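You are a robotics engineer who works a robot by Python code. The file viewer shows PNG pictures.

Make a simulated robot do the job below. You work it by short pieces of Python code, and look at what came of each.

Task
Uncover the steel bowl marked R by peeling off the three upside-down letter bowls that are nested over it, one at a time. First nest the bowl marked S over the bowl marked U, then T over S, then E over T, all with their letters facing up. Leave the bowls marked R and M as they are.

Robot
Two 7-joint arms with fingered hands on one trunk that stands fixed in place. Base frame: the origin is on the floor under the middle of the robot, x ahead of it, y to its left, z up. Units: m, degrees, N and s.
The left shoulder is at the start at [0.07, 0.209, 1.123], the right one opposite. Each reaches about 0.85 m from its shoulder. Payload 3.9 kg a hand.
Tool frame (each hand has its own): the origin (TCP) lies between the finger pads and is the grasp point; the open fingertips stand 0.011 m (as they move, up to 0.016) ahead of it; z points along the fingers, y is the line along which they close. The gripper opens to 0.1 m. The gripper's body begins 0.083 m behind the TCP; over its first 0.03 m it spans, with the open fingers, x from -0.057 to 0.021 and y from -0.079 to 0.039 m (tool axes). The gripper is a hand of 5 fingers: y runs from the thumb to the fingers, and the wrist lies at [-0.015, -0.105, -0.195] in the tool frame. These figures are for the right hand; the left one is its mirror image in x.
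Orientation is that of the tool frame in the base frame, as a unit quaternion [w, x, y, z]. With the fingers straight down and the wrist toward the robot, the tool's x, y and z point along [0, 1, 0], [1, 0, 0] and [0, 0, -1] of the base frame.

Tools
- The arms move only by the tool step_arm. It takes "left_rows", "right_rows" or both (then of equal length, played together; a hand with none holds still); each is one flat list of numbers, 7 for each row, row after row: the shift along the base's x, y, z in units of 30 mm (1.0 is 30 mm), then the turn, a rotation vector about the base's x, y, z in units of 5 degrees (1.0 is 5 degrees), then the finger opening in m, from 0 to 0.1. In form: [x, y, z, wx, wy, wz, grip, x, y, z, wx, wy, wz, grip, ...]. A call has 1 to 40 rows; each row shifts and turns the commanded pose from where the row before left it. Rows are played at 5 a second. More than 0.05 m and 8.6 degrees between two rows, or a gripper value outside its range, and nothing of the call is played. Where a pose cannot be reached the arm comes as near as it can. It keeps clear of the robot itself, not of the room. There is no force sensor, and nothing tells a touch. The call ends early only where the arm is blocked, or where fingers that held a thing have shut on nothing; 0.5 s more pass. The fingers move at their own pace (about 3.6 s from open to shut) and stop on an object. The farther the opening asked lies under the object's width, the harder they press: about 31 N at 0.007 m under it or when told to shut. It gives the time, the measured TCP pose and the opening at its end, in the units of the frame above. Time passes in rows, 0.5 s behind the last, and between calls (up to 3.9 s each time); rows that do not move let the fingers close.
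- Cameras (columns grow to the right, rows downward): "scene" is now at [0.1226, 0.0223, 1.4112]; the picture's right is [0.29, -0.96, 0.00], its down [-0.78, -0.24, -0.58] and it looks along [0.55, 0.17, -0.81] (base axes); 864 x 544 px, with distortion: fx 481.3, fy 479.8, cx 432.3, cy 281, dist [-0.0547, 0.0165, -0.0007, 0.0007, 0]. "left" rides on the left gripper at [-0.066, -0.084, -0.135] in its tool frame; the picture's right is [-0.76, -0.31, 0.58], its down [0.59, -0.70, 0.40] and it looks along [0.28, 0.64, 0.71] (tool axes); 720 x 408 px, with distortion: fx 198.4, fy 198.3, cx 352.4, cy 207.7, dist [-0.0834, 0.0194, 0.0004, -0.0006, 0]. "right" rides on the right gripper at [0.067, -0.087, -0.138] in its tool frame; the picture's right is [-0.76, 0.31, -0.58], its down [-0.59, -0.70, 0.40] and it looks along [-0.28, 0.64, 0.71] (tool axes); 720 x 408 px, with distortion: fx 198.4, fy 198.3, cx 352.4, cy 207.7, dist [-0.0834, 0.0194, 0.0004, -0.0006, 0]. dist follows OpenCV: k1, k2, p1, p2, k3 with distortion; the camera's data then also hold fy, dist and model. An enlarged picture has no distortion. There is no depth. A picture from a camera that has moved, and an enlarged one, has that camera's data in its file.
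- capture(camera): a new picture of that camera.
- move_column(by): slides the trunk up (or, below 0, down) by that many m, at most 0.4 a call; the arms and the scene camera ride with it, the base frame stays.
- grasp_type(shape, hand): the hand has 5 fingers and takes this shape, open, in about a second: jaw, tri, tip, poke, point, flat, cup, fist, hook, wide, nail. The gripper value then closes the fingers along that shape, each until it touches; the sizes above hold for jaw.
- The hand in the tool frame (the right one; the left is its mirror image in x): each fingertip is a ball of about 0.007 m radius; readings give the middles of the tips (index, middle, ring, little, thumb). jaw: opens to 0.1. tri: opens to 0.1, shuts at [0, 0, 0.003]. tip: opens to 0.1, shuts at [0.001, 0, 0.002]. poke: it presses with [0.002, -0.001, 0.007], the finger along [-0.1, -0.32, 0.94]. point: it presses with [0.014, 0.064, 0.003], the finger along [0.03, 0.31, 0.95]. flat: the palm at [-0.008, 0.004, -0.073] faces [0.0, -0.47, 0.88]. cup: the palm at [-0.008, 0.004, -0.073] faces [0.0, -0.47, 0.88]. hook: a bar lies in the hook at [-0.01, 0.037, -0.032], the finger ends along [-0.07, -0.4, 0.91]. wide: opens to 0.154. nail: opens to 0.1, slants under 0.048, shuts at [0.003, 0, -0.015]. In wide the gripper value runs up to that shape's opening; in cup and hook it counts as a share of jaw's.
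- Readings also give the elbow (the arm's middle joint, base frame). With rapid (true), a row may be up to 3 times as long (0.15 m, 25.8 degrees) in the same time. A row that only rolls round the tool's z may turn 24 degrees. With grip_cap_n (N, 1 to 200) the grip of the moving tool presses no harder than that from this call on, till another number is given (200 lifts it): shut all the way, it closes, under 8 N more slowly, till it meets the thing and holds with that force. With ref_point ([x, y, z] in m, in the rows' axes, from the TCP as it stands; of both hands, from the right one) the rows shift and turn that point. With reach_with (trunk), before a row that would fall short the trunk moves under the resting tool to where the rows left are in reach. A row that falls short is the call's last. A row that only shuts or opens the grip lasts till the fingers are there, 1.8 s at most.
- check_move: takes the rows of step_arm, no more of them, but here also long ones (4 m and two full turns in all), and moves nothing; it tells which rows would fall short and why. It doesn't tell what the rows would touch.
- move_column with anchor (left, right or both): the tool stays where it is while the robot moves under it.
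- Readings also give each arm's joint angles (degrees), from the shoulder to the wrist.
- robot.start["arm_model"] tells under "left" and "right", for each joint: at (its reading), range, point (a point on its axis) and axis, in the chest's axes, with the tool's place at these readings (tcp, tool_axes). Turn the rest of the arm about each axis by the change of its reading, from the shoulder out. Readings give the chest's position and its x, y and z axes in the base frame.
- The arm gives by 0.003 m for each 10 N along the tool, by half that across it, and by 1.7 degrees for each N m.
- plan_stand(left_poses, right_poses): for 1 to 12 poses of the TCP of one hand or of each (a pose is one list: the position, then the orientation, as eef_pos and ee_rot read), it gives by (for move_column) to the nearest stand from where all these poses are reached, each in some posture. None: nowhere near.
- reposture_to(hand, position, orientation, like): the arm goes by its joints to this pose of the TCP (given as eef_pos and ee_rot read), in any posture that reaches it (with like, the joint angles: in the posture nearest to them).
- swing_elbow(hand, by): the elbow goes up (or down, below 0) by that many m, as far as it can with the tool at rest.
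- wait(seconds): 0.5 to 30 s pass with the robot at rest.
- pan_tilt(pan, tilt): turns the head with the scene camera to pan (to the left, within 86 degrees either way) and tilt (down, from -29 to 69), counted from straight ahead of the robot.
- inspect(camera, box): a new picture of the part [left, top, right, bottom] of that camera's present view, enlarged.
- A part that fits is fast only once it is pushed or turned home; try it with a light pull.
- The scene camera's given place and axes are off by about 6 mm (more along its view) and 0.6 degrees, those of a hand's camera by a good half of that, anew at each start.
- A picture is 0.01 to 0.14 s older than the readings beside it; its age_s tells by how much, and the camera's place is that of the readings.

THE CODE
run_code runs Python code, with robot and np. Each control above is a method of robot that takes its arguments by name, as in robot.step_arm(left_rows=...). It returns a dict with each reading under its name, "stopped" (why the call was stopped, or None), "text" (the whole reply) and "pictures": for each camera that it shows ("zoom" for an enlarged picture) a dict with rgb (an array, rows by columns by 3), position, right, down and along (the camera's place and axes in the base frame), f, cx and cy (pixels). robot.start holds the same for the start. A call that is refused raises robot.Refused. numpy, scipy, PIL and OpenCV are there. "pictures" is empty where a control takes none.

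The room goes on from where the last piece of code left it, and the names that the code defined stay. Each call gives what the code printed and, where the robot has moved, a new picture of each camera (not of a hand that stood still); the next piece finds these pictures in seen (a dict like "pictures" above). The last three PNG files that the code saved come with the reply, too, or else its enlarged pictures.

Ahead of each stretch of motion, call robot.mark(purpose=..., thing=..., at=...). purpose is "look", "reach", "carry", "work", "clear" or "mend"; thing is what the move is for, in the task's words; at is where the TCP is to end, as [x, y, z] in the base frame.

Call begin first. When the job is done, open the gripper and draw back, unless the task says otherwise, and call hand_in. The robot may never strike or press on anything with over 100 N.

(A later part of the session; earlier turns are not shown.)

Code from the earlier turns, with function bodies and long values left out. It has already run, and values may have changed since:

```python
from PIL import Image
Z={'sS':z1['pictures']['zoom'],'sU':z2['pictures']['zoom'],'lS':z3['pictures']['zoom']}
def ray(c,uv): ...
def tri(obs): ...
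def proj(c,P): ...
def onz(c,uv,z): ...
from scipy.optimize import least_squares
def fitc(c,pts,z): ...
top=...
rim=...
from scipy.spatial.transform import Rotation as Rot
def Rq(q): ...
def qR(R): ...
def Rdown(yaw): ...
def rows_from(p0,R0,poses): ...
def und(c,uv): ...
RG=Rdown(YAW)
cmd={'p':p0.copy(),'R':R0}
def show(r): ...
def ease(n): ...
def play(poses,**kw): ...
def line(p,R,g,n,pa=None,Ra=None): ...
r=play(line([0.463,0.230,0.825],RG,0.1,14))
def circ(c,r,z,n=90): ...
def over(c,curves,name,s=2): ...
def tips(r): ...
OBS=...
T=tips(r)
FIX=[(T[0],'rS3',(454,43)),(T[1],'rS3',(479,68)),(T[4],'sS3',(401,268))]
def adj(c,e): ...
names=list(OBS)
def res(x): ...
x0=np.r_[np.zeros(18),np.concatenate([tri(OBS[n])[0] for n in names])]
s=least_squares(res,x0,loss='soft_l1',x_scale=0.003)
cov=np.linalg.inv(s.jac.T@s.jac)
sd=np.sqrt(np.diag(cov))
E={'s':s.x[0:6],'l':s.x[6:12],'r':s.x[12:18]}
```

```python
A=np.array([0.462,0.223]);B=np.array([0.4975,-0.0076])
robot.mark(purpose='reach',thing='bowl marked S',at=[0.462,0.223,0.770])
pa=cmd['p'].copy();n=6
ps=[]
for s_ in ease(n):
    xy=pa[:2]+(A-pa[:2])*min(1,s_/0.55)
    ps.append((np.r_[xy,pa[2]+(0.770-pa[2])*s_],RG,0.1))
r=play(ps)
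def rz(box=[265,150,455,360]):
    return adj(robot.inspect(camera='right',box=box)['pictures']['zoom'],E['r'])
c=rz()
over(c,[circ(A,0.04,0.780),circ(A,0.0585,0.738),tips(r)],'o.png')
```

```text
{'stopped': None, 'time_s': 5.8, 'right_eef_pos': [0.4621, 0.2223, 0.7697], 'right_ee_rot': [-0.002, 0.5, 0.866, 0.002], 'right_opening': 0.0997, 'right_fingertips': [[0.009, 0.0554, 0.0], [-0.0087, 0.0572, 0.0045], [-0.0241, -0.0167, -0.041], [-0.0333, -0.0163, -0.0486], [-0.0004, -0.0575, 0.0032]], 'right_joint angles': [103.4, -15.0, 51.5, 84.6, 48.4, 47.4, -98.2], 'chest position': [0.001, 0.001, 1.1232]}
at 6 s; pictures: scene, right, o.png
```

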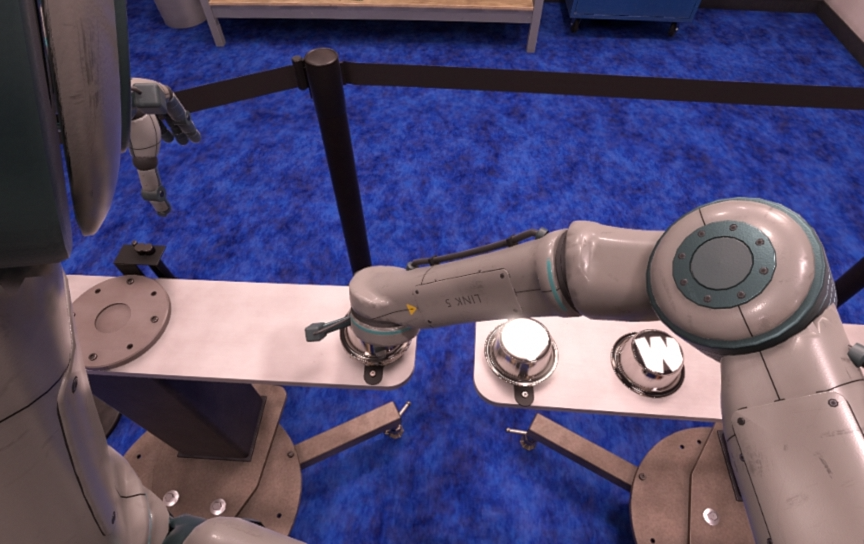

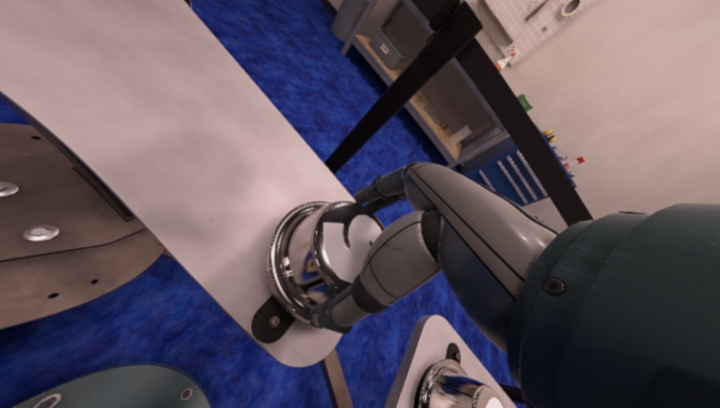

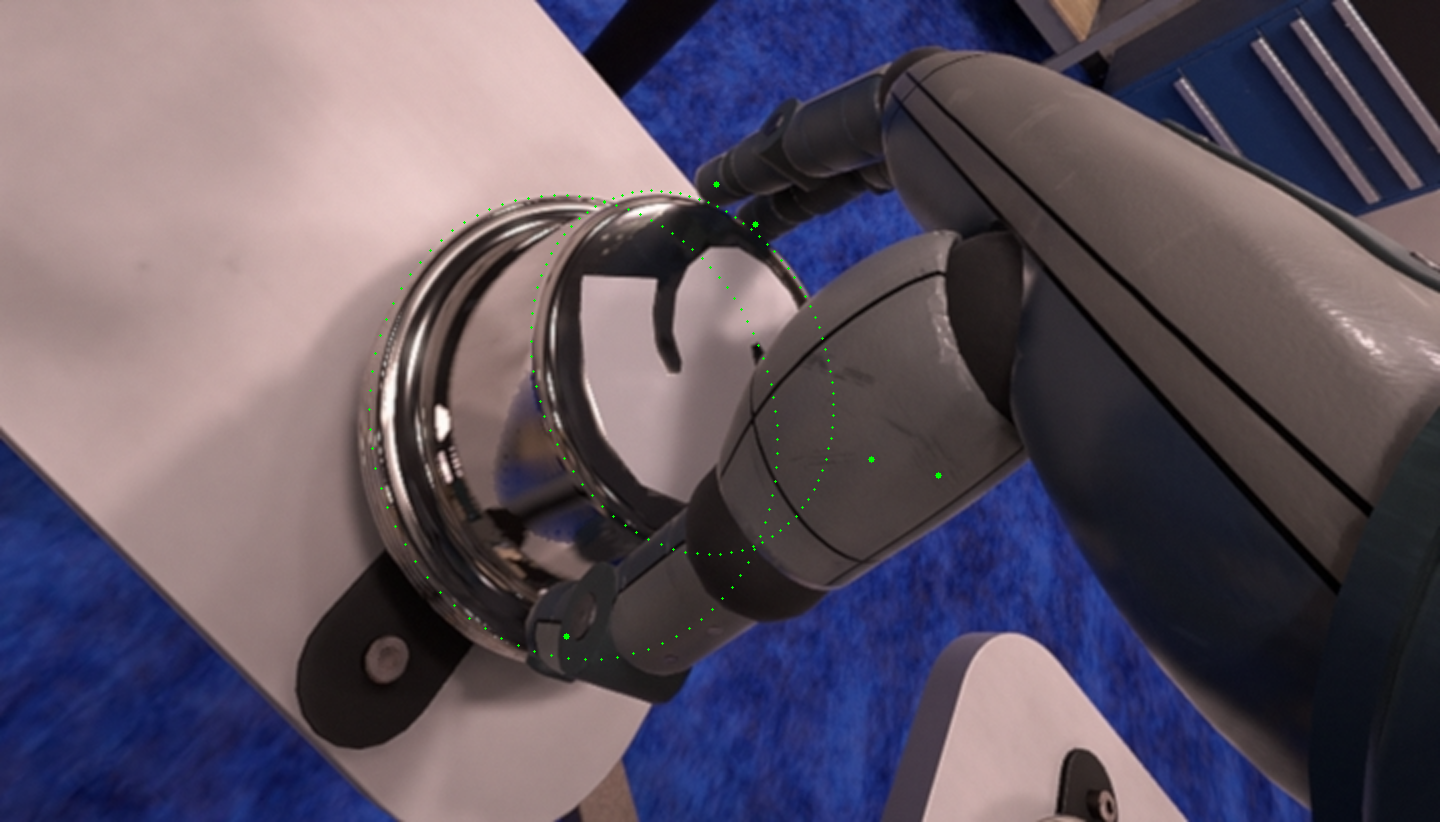

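```python
Z['rS4']=robot.inspect(camera='right',box=[265,150,455,360])['pictures']['zoom']
h=lambda u,v:(u/2-.5,v/2-.5)
OBS['nS'].append(('rS4',h(387,659)));OBS['a'].append(('rS4',h(582,275)));OBS['b'].append(('rS4',h(658,279)));OBS['fU'].append(('rS4',h(1107,805)))
def solve():
    global s,E
    s=least_squares(res,s.x,loss='soft_l1',x_scale=0.003)
    cov=np.linalg.inv(s.jac.T@s.jac);sd=np.sqrt(np.diag(cov))
    E={'s':s.x[0:6],'l':s.x[6:12],'r':s.x[12:18]}
    for k in E: print(k,(E[k][:3]*1000).round(1),np.degrees(E[k][3:]).round(2))
    for i,n in enumerate(names[:8]): print(n,s.x[18+3*i:21+3*i].round(4),(sd[18+3*i:21+3*i]*1000).round(1))
    print(np.abs(s.fun).max(),np.sqrt((s.fun**2).mean()))
solve()
```

```text
s [-0.8 -1.1 -1. ] [ 0.03 -0.05 -0.07]
l [ 0.7 -0.3 -9.2] [ 0.    0.17 -0.02]
r [ 1.6 -0.3  2.7] [-0.2  -0.31 -0.3 ]
nS [0.3941 0.2031 0.7272] [2.2 0.8 2.8]
fS [0.5284 0.2415 0.7272] [2.6 0.9 2.8]
nU [ 0.4298 -0.0278  0.727 ] [2.3 1.1 2.6]
fU [0.5634 0.0116 0.7271] [2.6 1.  2.6]
a [0.442  0.2504 0.7845] [2.3 0.7 2.6]
b [0.4584 0.2427 0.7845] [2.4 0.7 2.6]
c [0.4819 0.195  0.7845] [2.4 0.7 2.6]
d [0.4679 0.2041 0.7847] [2.4 0.7 2.6]
2.6224382052212114 0.5410061532542136
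at 6 s; pictures: 031_zoom.png
```

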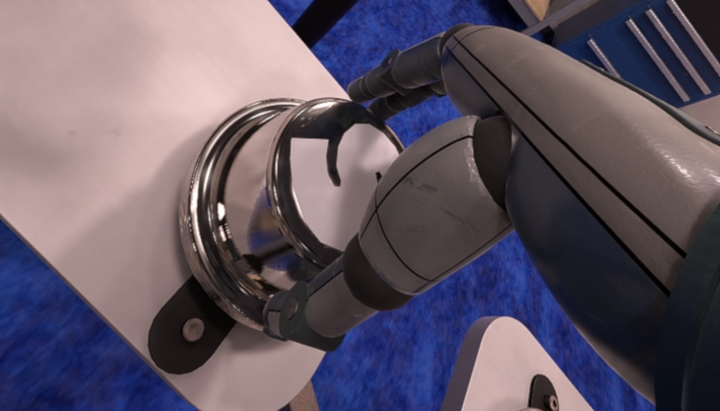

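```python
r=play([(cmd['p'],RG,0.0)],grip_cap_n=12)
print(r['text'])
c=rz();over(c,[circ(A,0.04,0.781),circ(A,0.0585,0.738),tips(r)],'o.png')
```

```text
{'stopped': None, 'time_s': 7.5, 'right_eef_pos': [0.464, 0.2217, 0.7695], 'right_ee_rot': [-0.002, 0.5, 0.866, 0.002], 'right_opening': 0.081, 'right_fingertips': [[0.0096, 0.0427, 0.0034], [-0.0083, 0.0424, 0.0046], [-0.0243, -0.0187, -0.0453], [-0.0321, -0.0175, -0.0555], [0.0002, -0.0538, 0.0028]], 'right_joint angles': [103.5, -15.0, 51.5, 84.6, 48.6, 47.5, -98.4], 'chest position': [0.001, 0.0008, 1.1232]}
time_s: 7.5
left_eef_pos: [0.4292, 0.4177, 1.0521]
left_ee_rot: [0.0, 0.579, 0.815, 0.0]
left_opening: 0.1
left_shape: jaw
left_fingertips: [[-0.0056, 0.0553, 0.0001], [0.0111, 0.0576, 0.0038], [0.0275, 0.0586, 0.0], [0.0434, 0.0534, -0.0205], [-0.0004, -0.0583, 0.0028]]
left_joint angles: [165.2, -18.7, -48.0, 125.7, -124.7, 44.4, 100.5]
left_elbow: [0.1615, 0.1383, 1.3892]
right_eef_pos: [0.464, 0.2217, 0.7695]
right_ee_rot: [-0.002, 0.5, 0.866, 0.002]
right_opening: 0.081
right_shape: tri
right_fingertips: [[0.0096, 0.0427, 0.0034], [-0.0083, 0.0424, 0.0046], [-0.0243, -0.0187, -0.0453], [-0.0321, -0.0175, -0.0555], [0.0002, -0.0538, 0.0028]]
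right_joint angles: [103.5, -15.0, 51.5, 84.6, 48.6, 47.5, -98.4]
right_elbow: [0.3373, -0.112, 1.1689]
right joints allow a turn about the tool's z of: [20.0, -30.0]
trunk travel left (down, up): [-0.765, 0.075]
chest position: [0.001, 0.0008, 1.1232]
chest axes: [[1.0, 0.0, 0.0001], [0.0, 1.0, 0.0001], [-0.0001, -0.0001, 1.0]]
head pan, tilt: [17.1, 54.6]
at 8 s; pictures: scene, right, o.png
```

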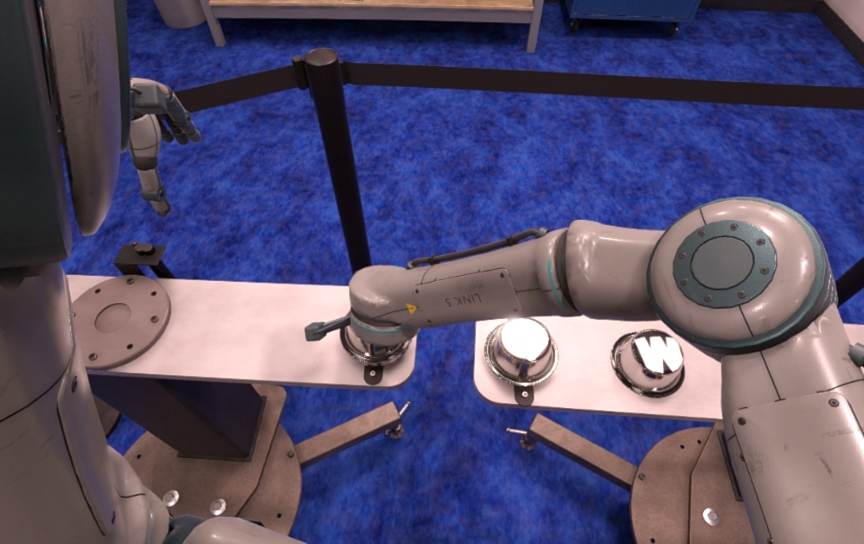

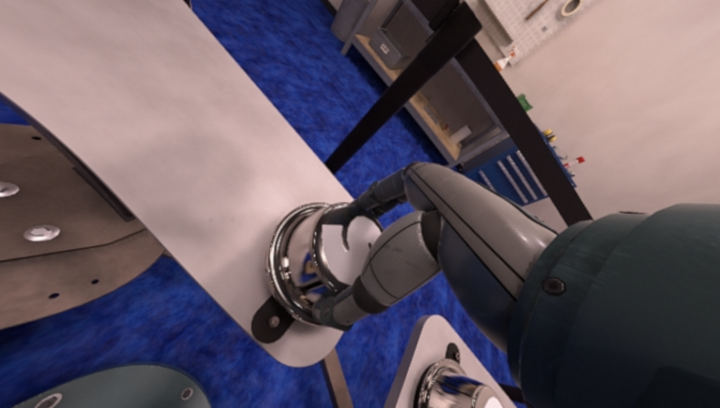

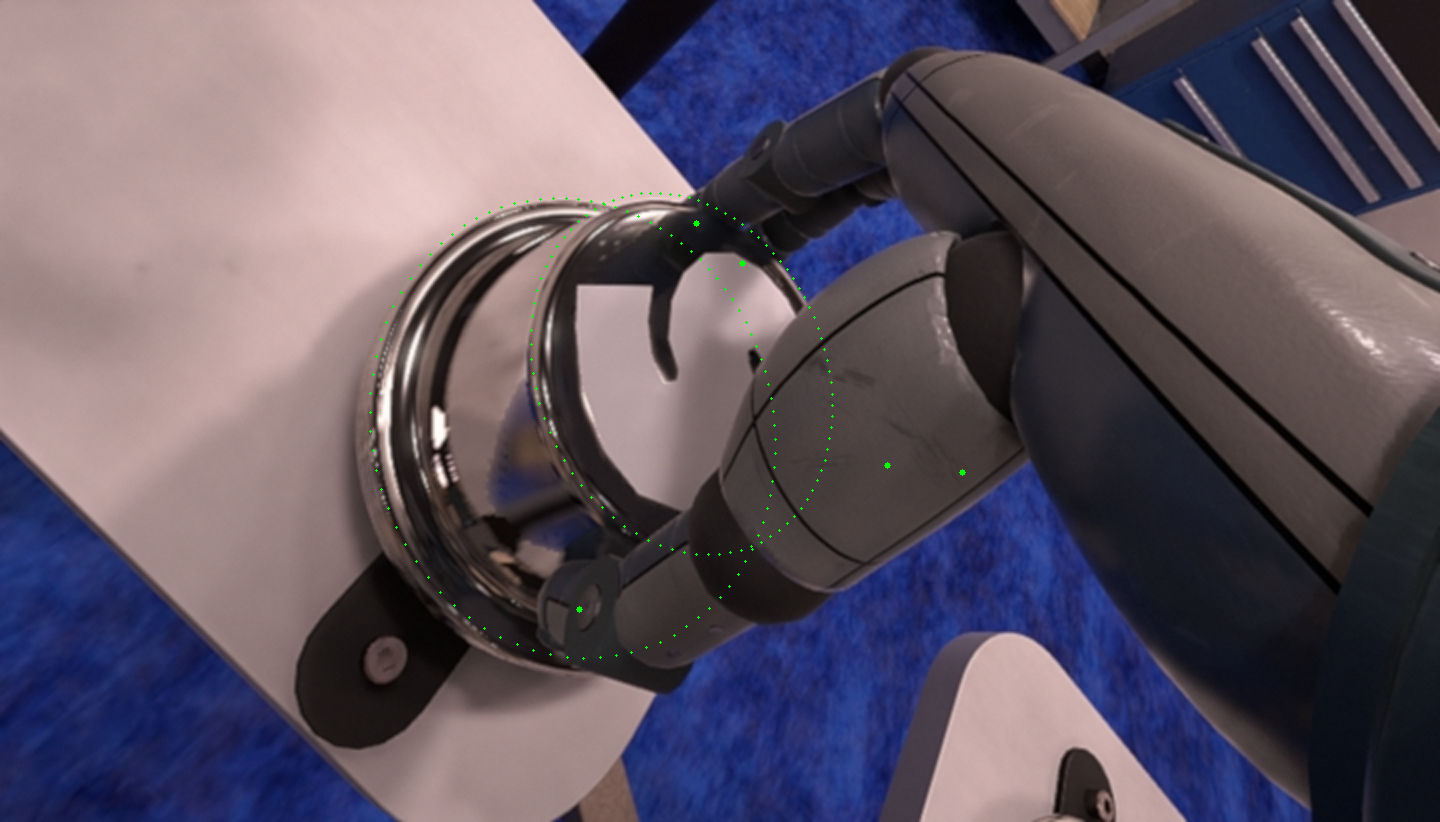

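```python
robot.mark(purpose='carry',thing='bowl marked S',at=[0.500,-0.006,0.763])
r=play(line([0.462,0.2225,0.795],RG,0.0,6))
c=rz();over(c,[circ(A,0.04,0.781+0.025),circ(A,0.0585,0.738+0.025),tips(r)],'o.png')
Image.fromarray(robot.inspect(camera='scene',box=[320,295,440,395])['pictures']['zoom']['rgb']).save('s.png')
```

```text
{'stopped': None, 'time_s': 9.2, 'right_eef_pos': [0.4607, 0.2233, 0.7959], 'right_ee_rot': [-0.002, 0.5, 0.866, 0.003], 'right_opening': 0.0532, 'right_fingertips': [[0.0075, 0.0248, 0.0041], [-0.0085, 0.0324, 0.0025], [-0.0227, -0.0192, -0.055], [-0.0317, -0.0173, -0.0624], [0.0009, -0.0376, 0.0046]], 'right_joint angles': [107.0, -13.8, 53.6, 87.0, 51.6, 48.4, -100.5], 'chest position': [0.0007, 0.0007, 1.1233]}
at 9 s; pictures: scene, right, o.png, s.png
```

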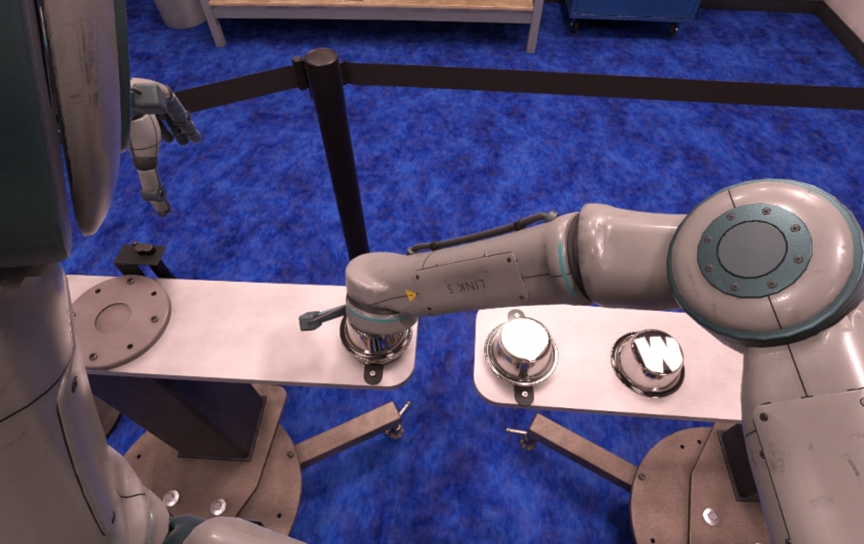

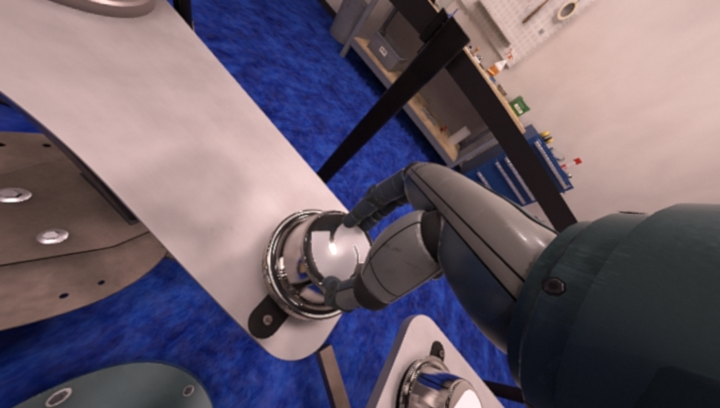

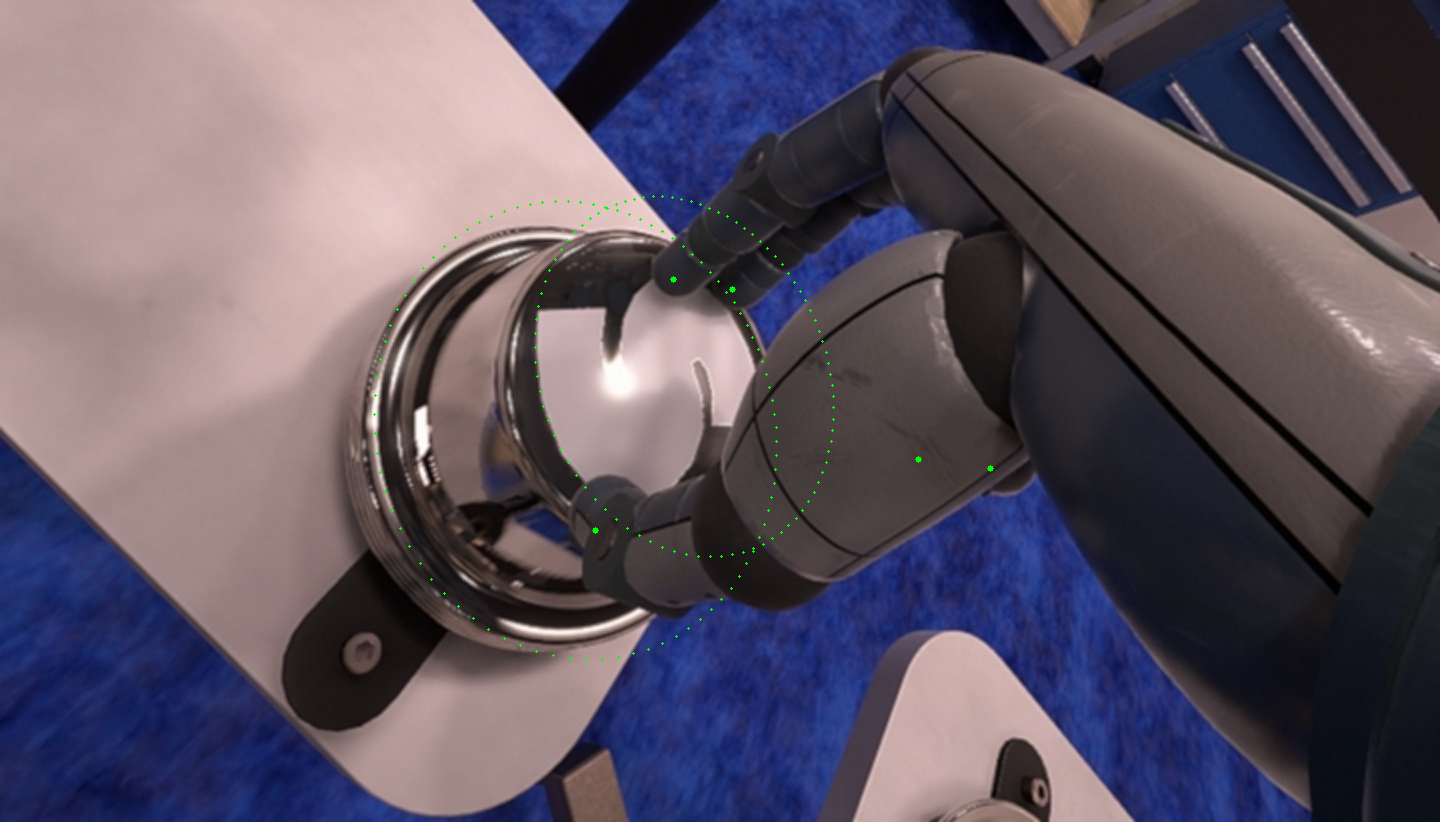

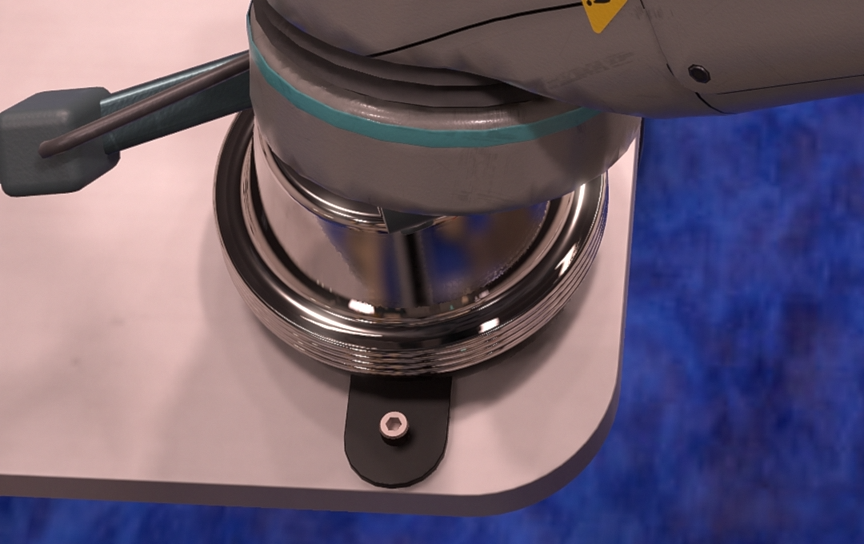

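```python
q=robot.inspect(camera='right',box=[255,200,385,330]);print(q['text'])
c=adj(q['pictures']['zoom'],E['r'])
over(c,[circ(A,0.04,0.781),circ(A,0.0585,0.738),circ(A,0.045,0.745)],'o.png')
q=robot.inspect(camera='right',box=[385,345,485,408])
c=adj(q['pictures']['zoom'],E['r'])
over(c,[circ(B,0.04,0.770),circ(B,0.0585,0.727),circ(B,0.045,0.734)],'o2.png')
```

```text
3.02 times; it has an f, cx and cy of its own
at 9 s; pictures: o.png, o2.png
```

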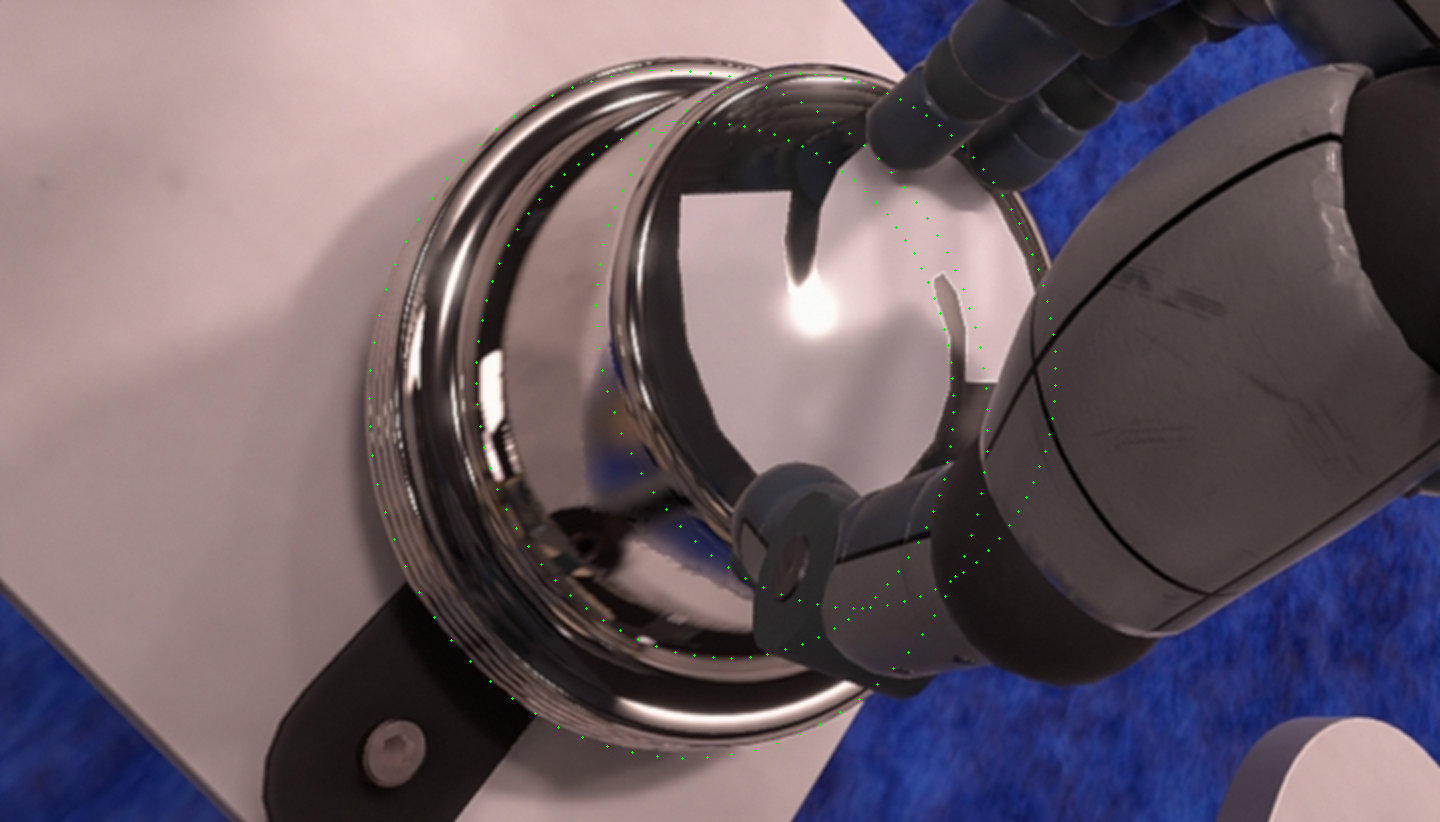

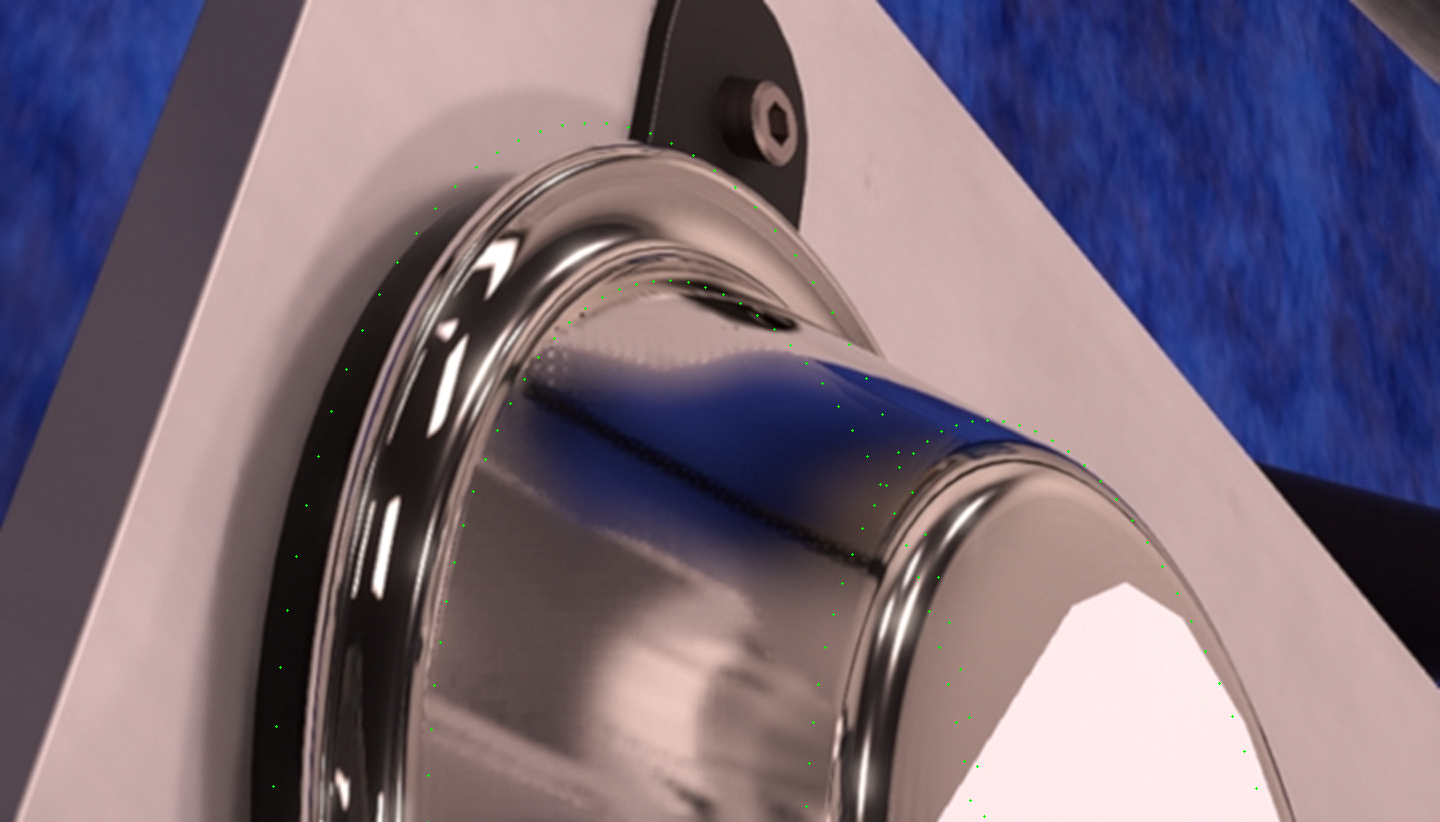

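```python
A=np.array([0.4608,0.2222])
robot.mark(purpose='mend',thing='bowl marked S',at=[0.4608,0.2222,0.771])
ps=line(np.r_[A,0.799],RG,0.1,3)+[(np.r_[A,0.799],RG,0.1)]*6
r=play(ps)
c=adj(robot.inspect(camera='right',box=[255,180,405,340])['pictures']['zoom'],E['r'])
over(c,[circ(A,0.0392,0.783),circ(A,0.0575,0.741),circ(A,0.044,0.748),tips(r)],'o.png')
```

```text
{'stopped': None, 'time_s': 11.2, 'right_eef_pos': [0.4612, 0.2225, 0.7994], 'right_ee_rot': [-0.002, 0.501, 0.866, 0.002], 'right_opening': 0.0988, 'right_fingertips': [[0.0086, 0.0547, 0.0003], [-0.0085, 0.0558, 0.0038], [-0.0237, -0.0171, -0.0411], [-0.0335, -0.0158, -0.0494], [-0.0003, -0.0575, 0.0039]], 'right_joint angles': [107.5, -13.6, 53.8, 87.4, 51.7, 48.6, -100.5], 'chest position': [0.0011, 0.0009, 1.1232]}
at 11 s; pictures: scene, right, o.png
```

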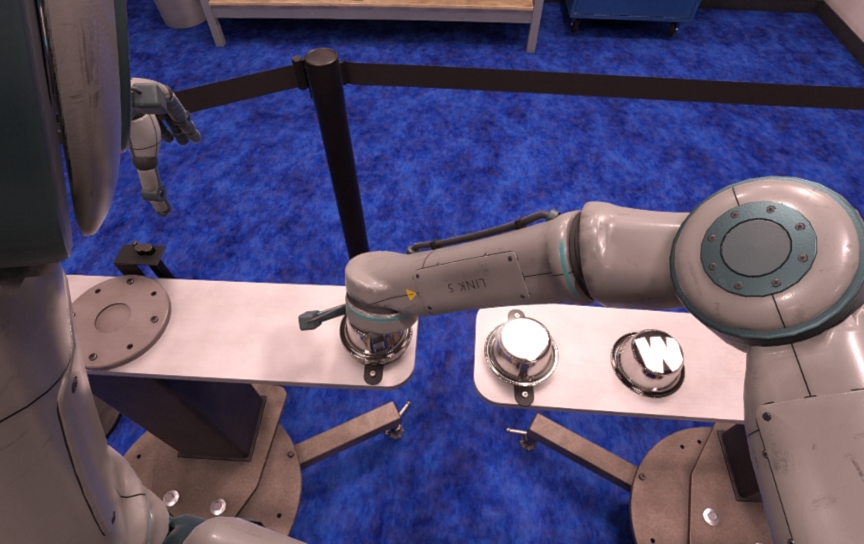

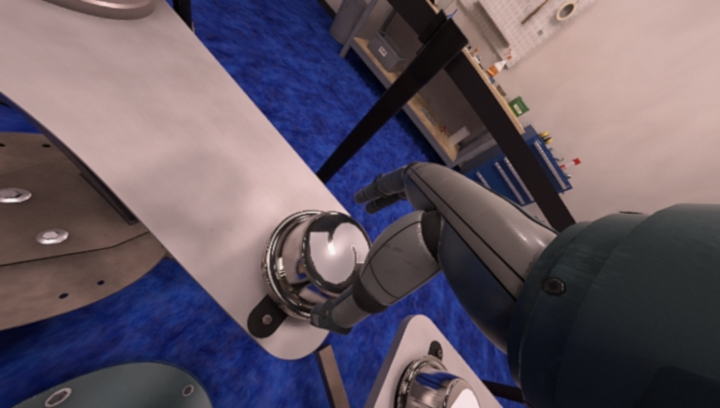

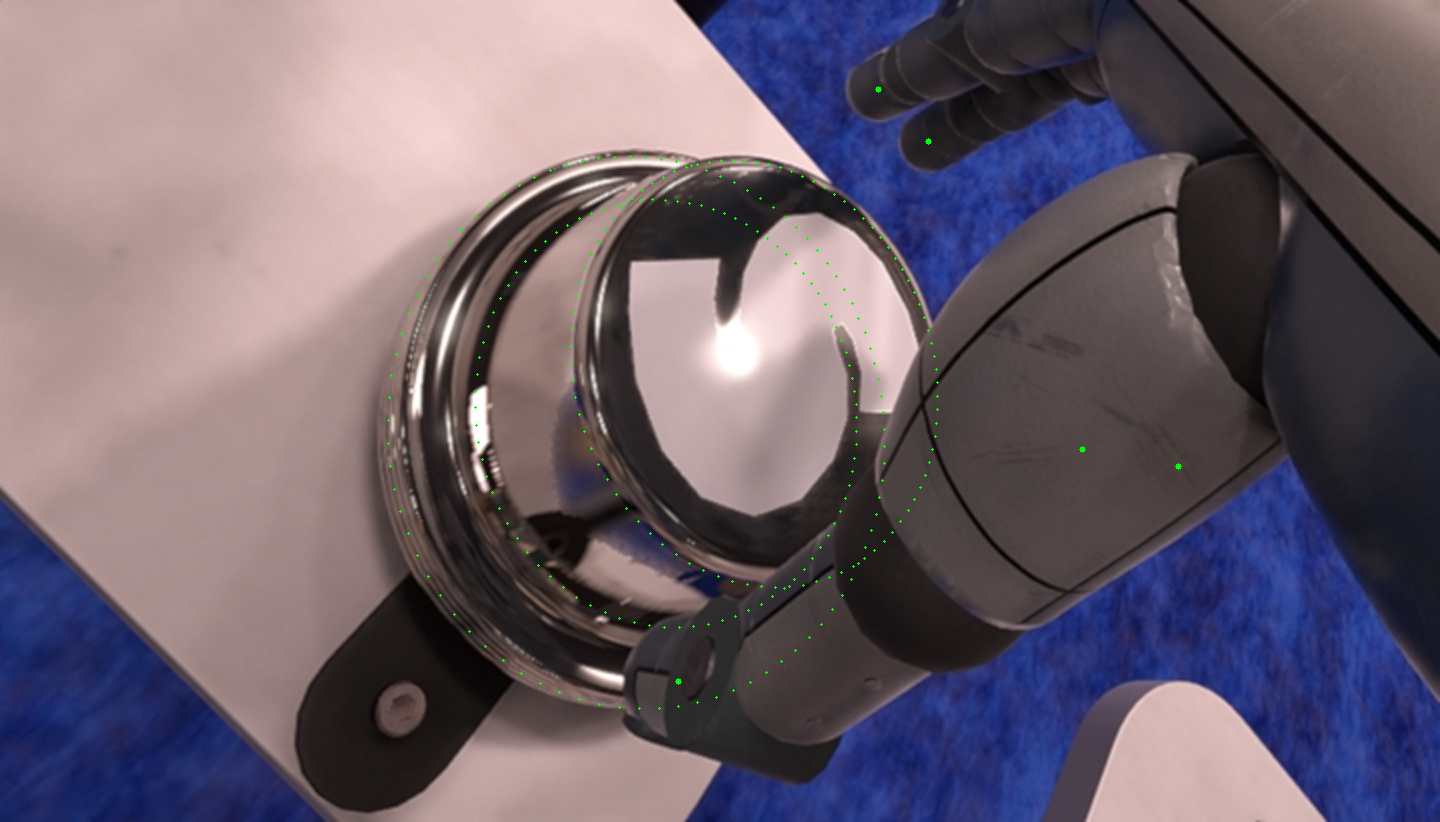

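```python
ps=line(np.r_[A,0.772],RG,0.1,4)
ps=[(p,R,g) for (p,R,_),g in zip(ps,[0.1,0.1,0.096,0.092])]
r=play(ps)
BOX=[260,180,410,340]
def look(name,dz=0,ctr=None):
    ctr=A if ctr is None else ctr
    c=adj(robot.inspect(camera='right',box=BOX)['pictures']['zoom'],E['r'])
    over(c,[circ(ctr,0.0392,0.783+dz),circ(ctr,0.0575,0.741+dz),tips(r)],name);return c
c1=look('o1.png')
r=play([(cmd['p'],RG,0.070)]*2,grip_cap_n=28)
c2=look('o2.png')
```

```text
{'stopped': None, 'time_s': 12.5, 'right_eef_pos': [0.4621, 0.2221, 0.7732], 'right_ee_rot': [-0.002, 0.501, 0.866, 0.002], 'right_opening': 0.0943, 'right_fingertips': [[0.0089, 0.053, 0.0013], [-0.0086, 0.0529, 0.0037], [-0.0237, -0.0171, -0.0411], [-0.0335, -0.0158, -0.0494], [0.0, -0.0534, 0.0027]], 'right_joint angles': [104.1, -15.2, 51.5, 84.9, 48.8, 47.5, -98.1], 'chest position': [0.0011, 0.0008, 1.1232]}
{'stopped': None, 'time_s': 13.8, 'right_eef_pos': [0.4606, 0.2223, 0.7739], 'right_ee_rot': [-0.002, 0.501, 0.865, 0.002], 'right_opening': 0.0751, 'right_fingertips': [[0.0089, 0.0471, 0.0029], [-0.0086, 0.0459, 0.0047], [-0.0232, -0.0184, -0.0477], [-0.0306, -0.0181, -0.0576], [0.0, -0.0459, 0.0032]], 'right_joint angles': [104.2, -15.1, 51.7, 85.1, 49.0, 47.5, -98.2], 'chest position': [0.0006, 0.0005, 1.1232]}
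at 14 s; pictures: scene, right, o1.png, o2.png
```

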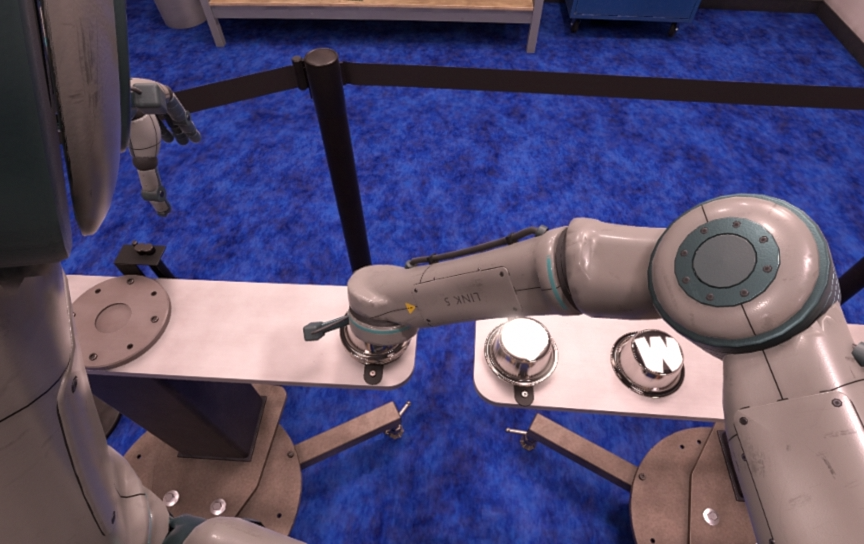

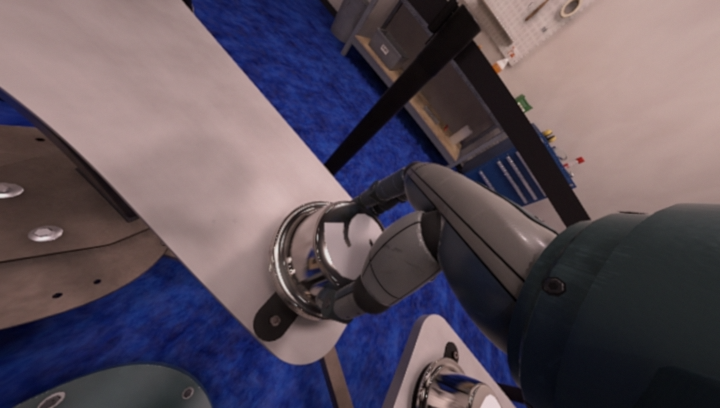

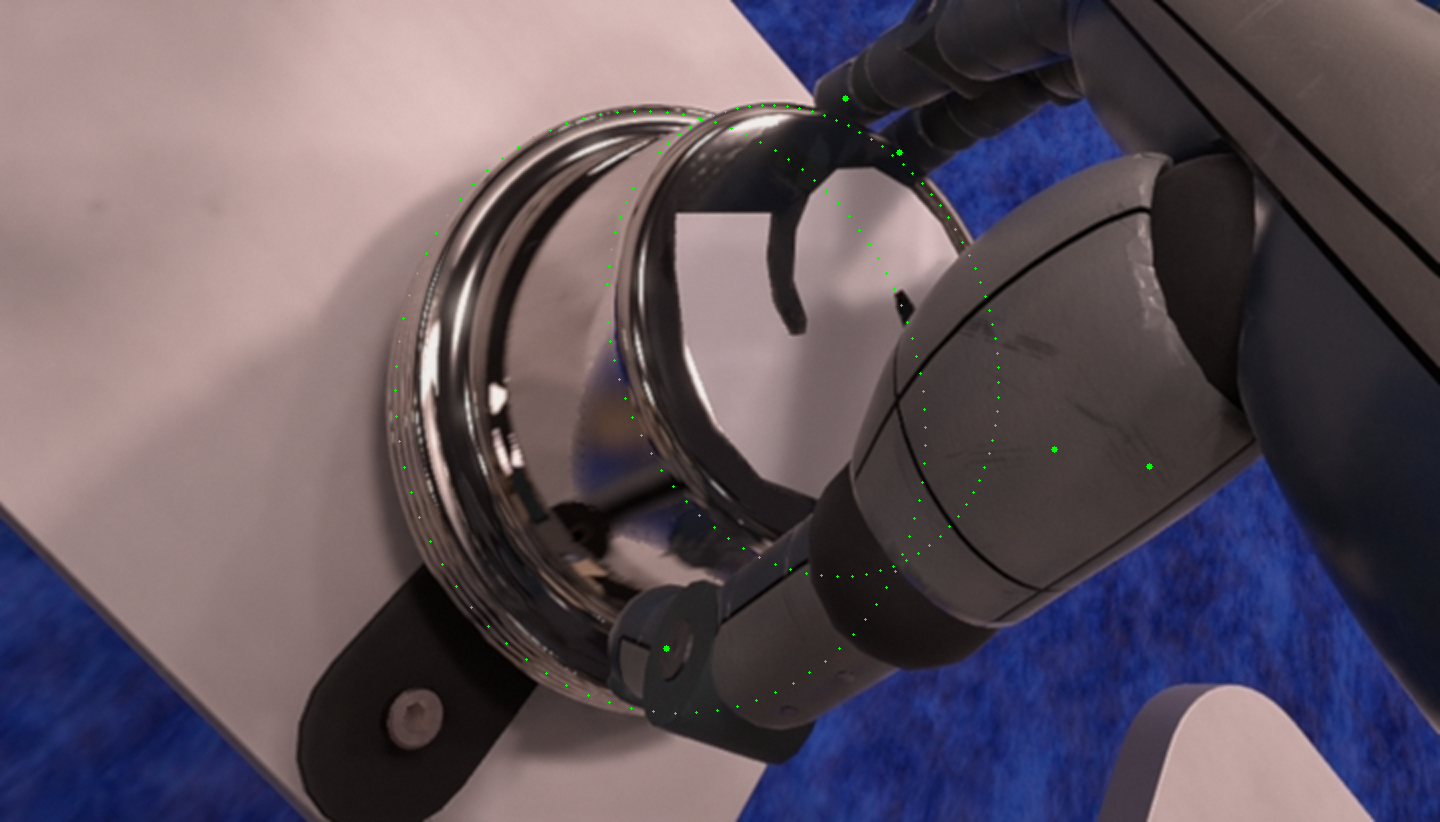

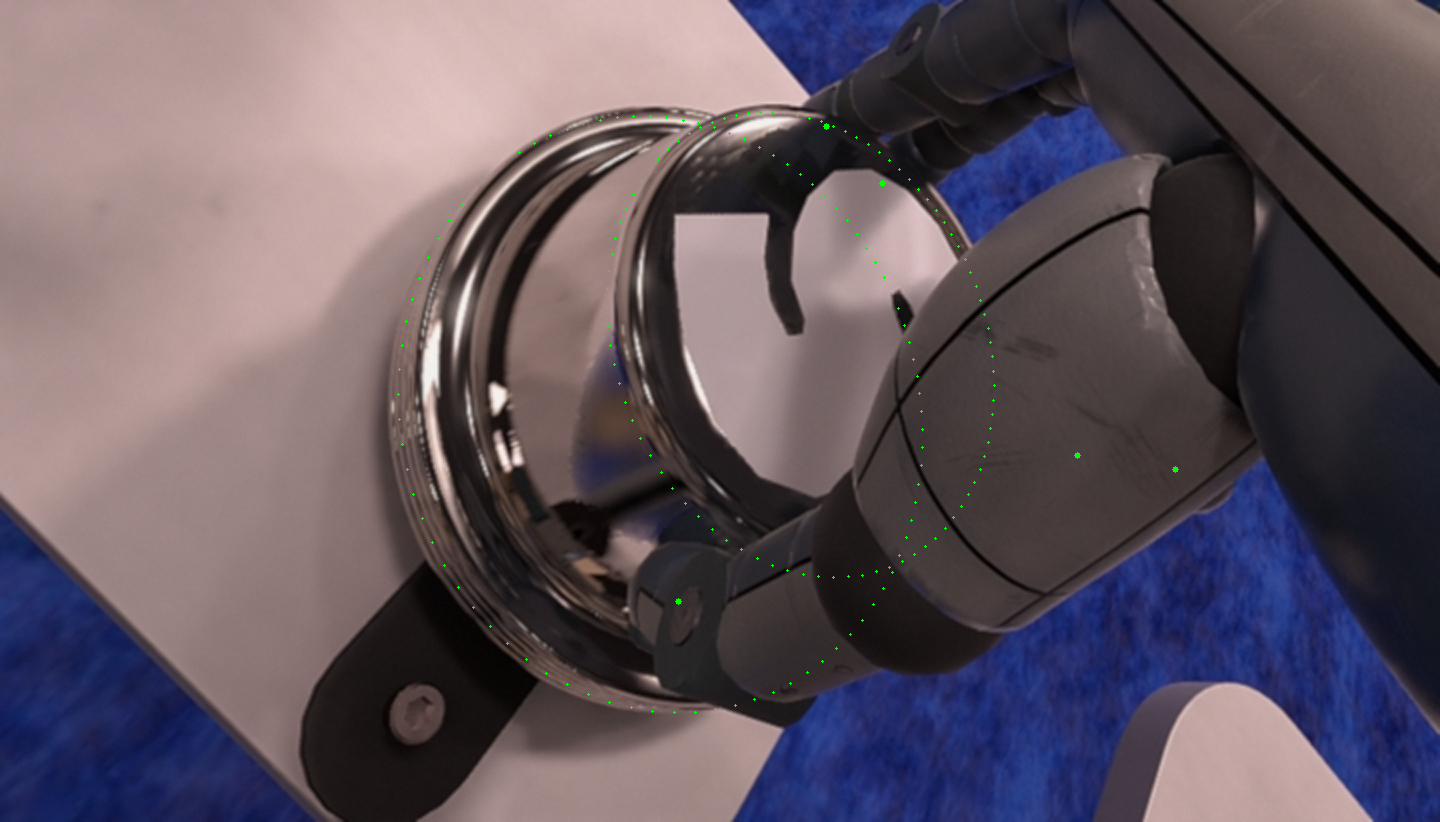

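```python
robot.mark(purpose='carry',thing='bowl marked S',at=[0.4965,-0.008,0.765])
r=play(line(np.r_[A,0.778],RG,0.070,3))
c3=look('o1.png',0.005)
Image.fromarray(robot.inspect(camera='scene',box=[330,320,425,390])['pictures']['zoom']['rgb']).save('s.png')
```

```text
{'stopped': None, 'time_s': 14.9, 'right_eef_pos': [0.4608, 0.2213, 0.7771], 'right_ee_rot': [-0.001, 0.501, 0.866, 0.002], 'right_opening': 0.0763, 'right_fingertips': [[0.0093, 0.0459, 0.0028], [-0.0086, 0.0459, 0.0047], [-0.0238, -0.0194, -0.0537], [-0.0325, -0.0174, -0.0636], [0.0001, -0.047, 0.0036]], 'right_joint angles': [104.8, -14.9, 51.9, 85.5, 49.4, 47.6, -98.4], 'chest position': [0.0011, 0.0009, 1.1232]}
at 15 s; pictures: scene, right, o1.png, s.png
```

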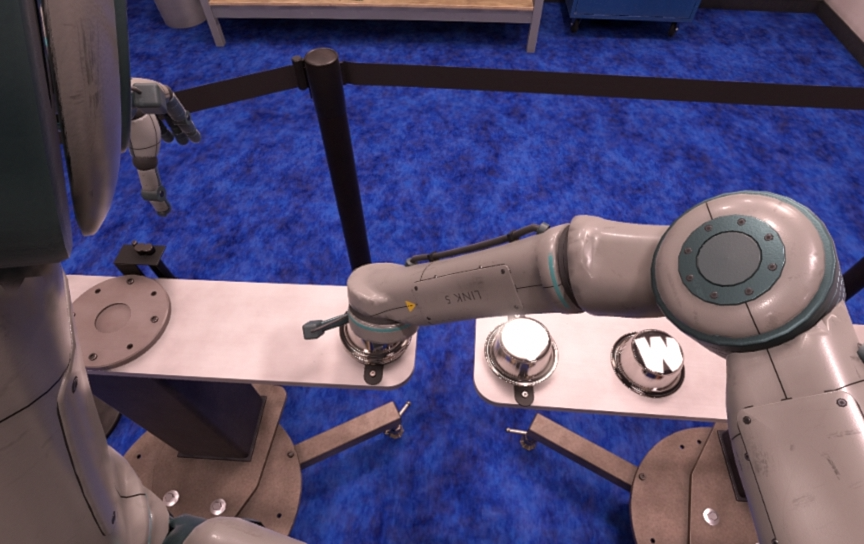

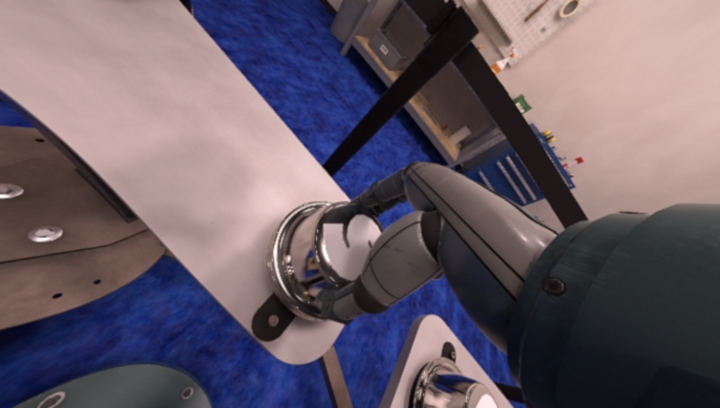

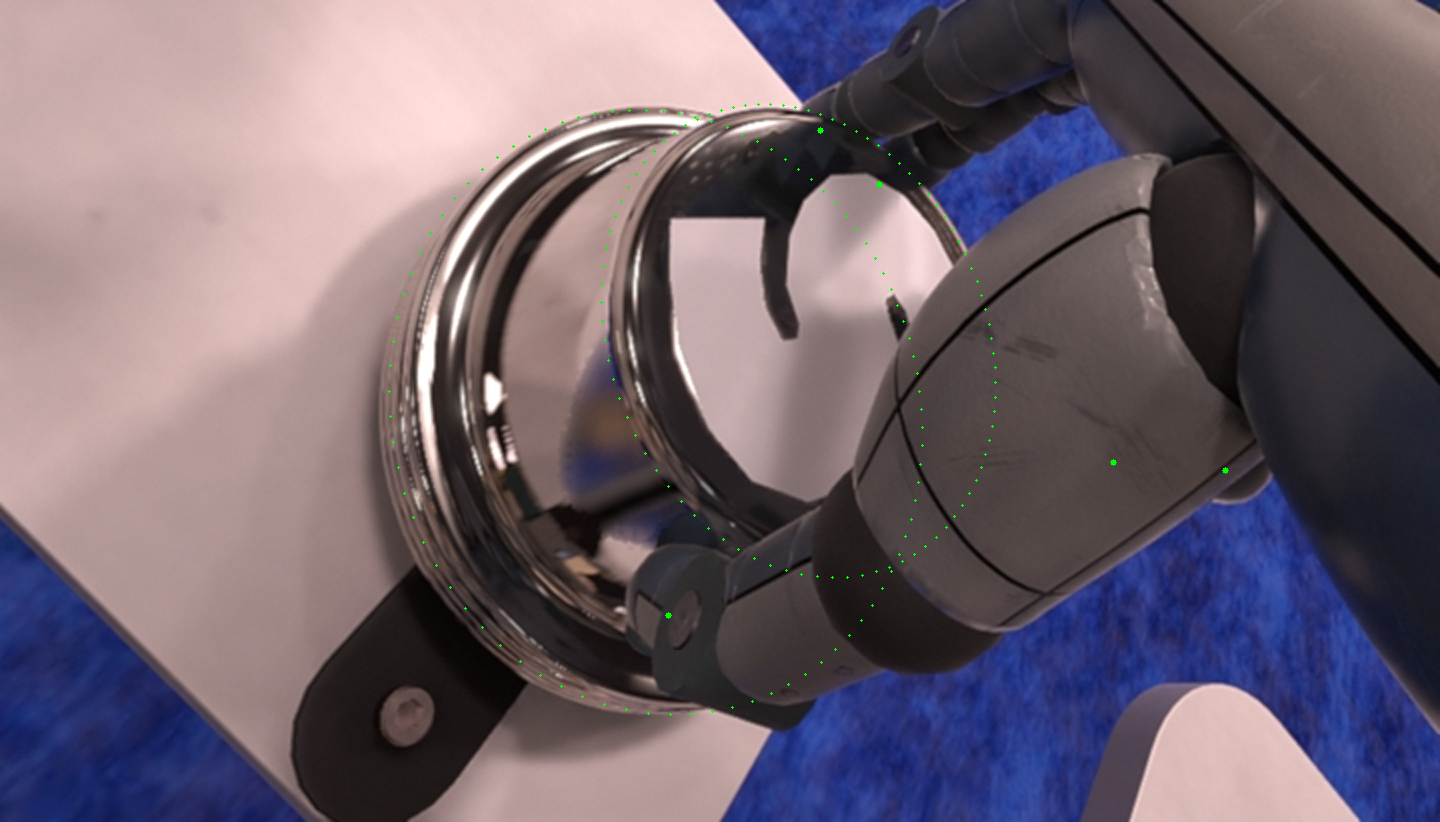

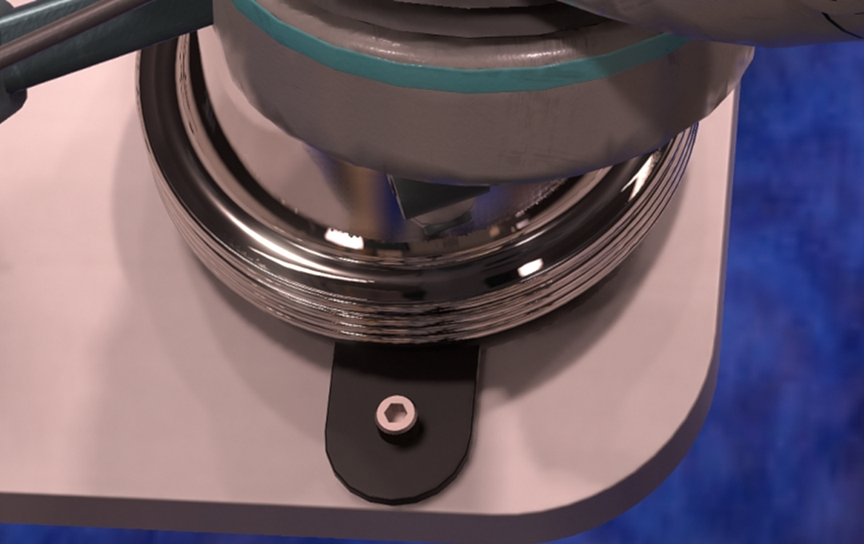

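```python
r=play(line(np.r_[A,0.792],RG,0.070,4))
c3=look('o1.png',0.018)
Image.fromarray(robot.inspect(camera='scene',box=[330,320,425,390])['pictures']['zoom']['rgb']).save('s.png')
```

```text
{'stopped': None, 'time_s': 16.2, 'right_eef_pos': [0.461, 0.2245, 0.7921], 'right_ee_rot': [-0.001, 0.501, 0.866, 0.002], 'right_opening': 0.0754, 'right_fingertips': [[0.0088, 0.0466, 0.0032], [-0.009, 0.0471, 0.0043], [-0.0231, -0.0185, -0.0554], [-0.0325, -0.0174, -0.0636], [-0.0004, -0.0445, 0.0029]], 'right_joint angles': [106.7, -14.3, 53.1, 86.7, 51.0, 48.2, -99.6], 'chest position': [0.0012, 0.0009, 1.1232]}
at 16 s; pictures: scene, right, o1.png, s.png
```

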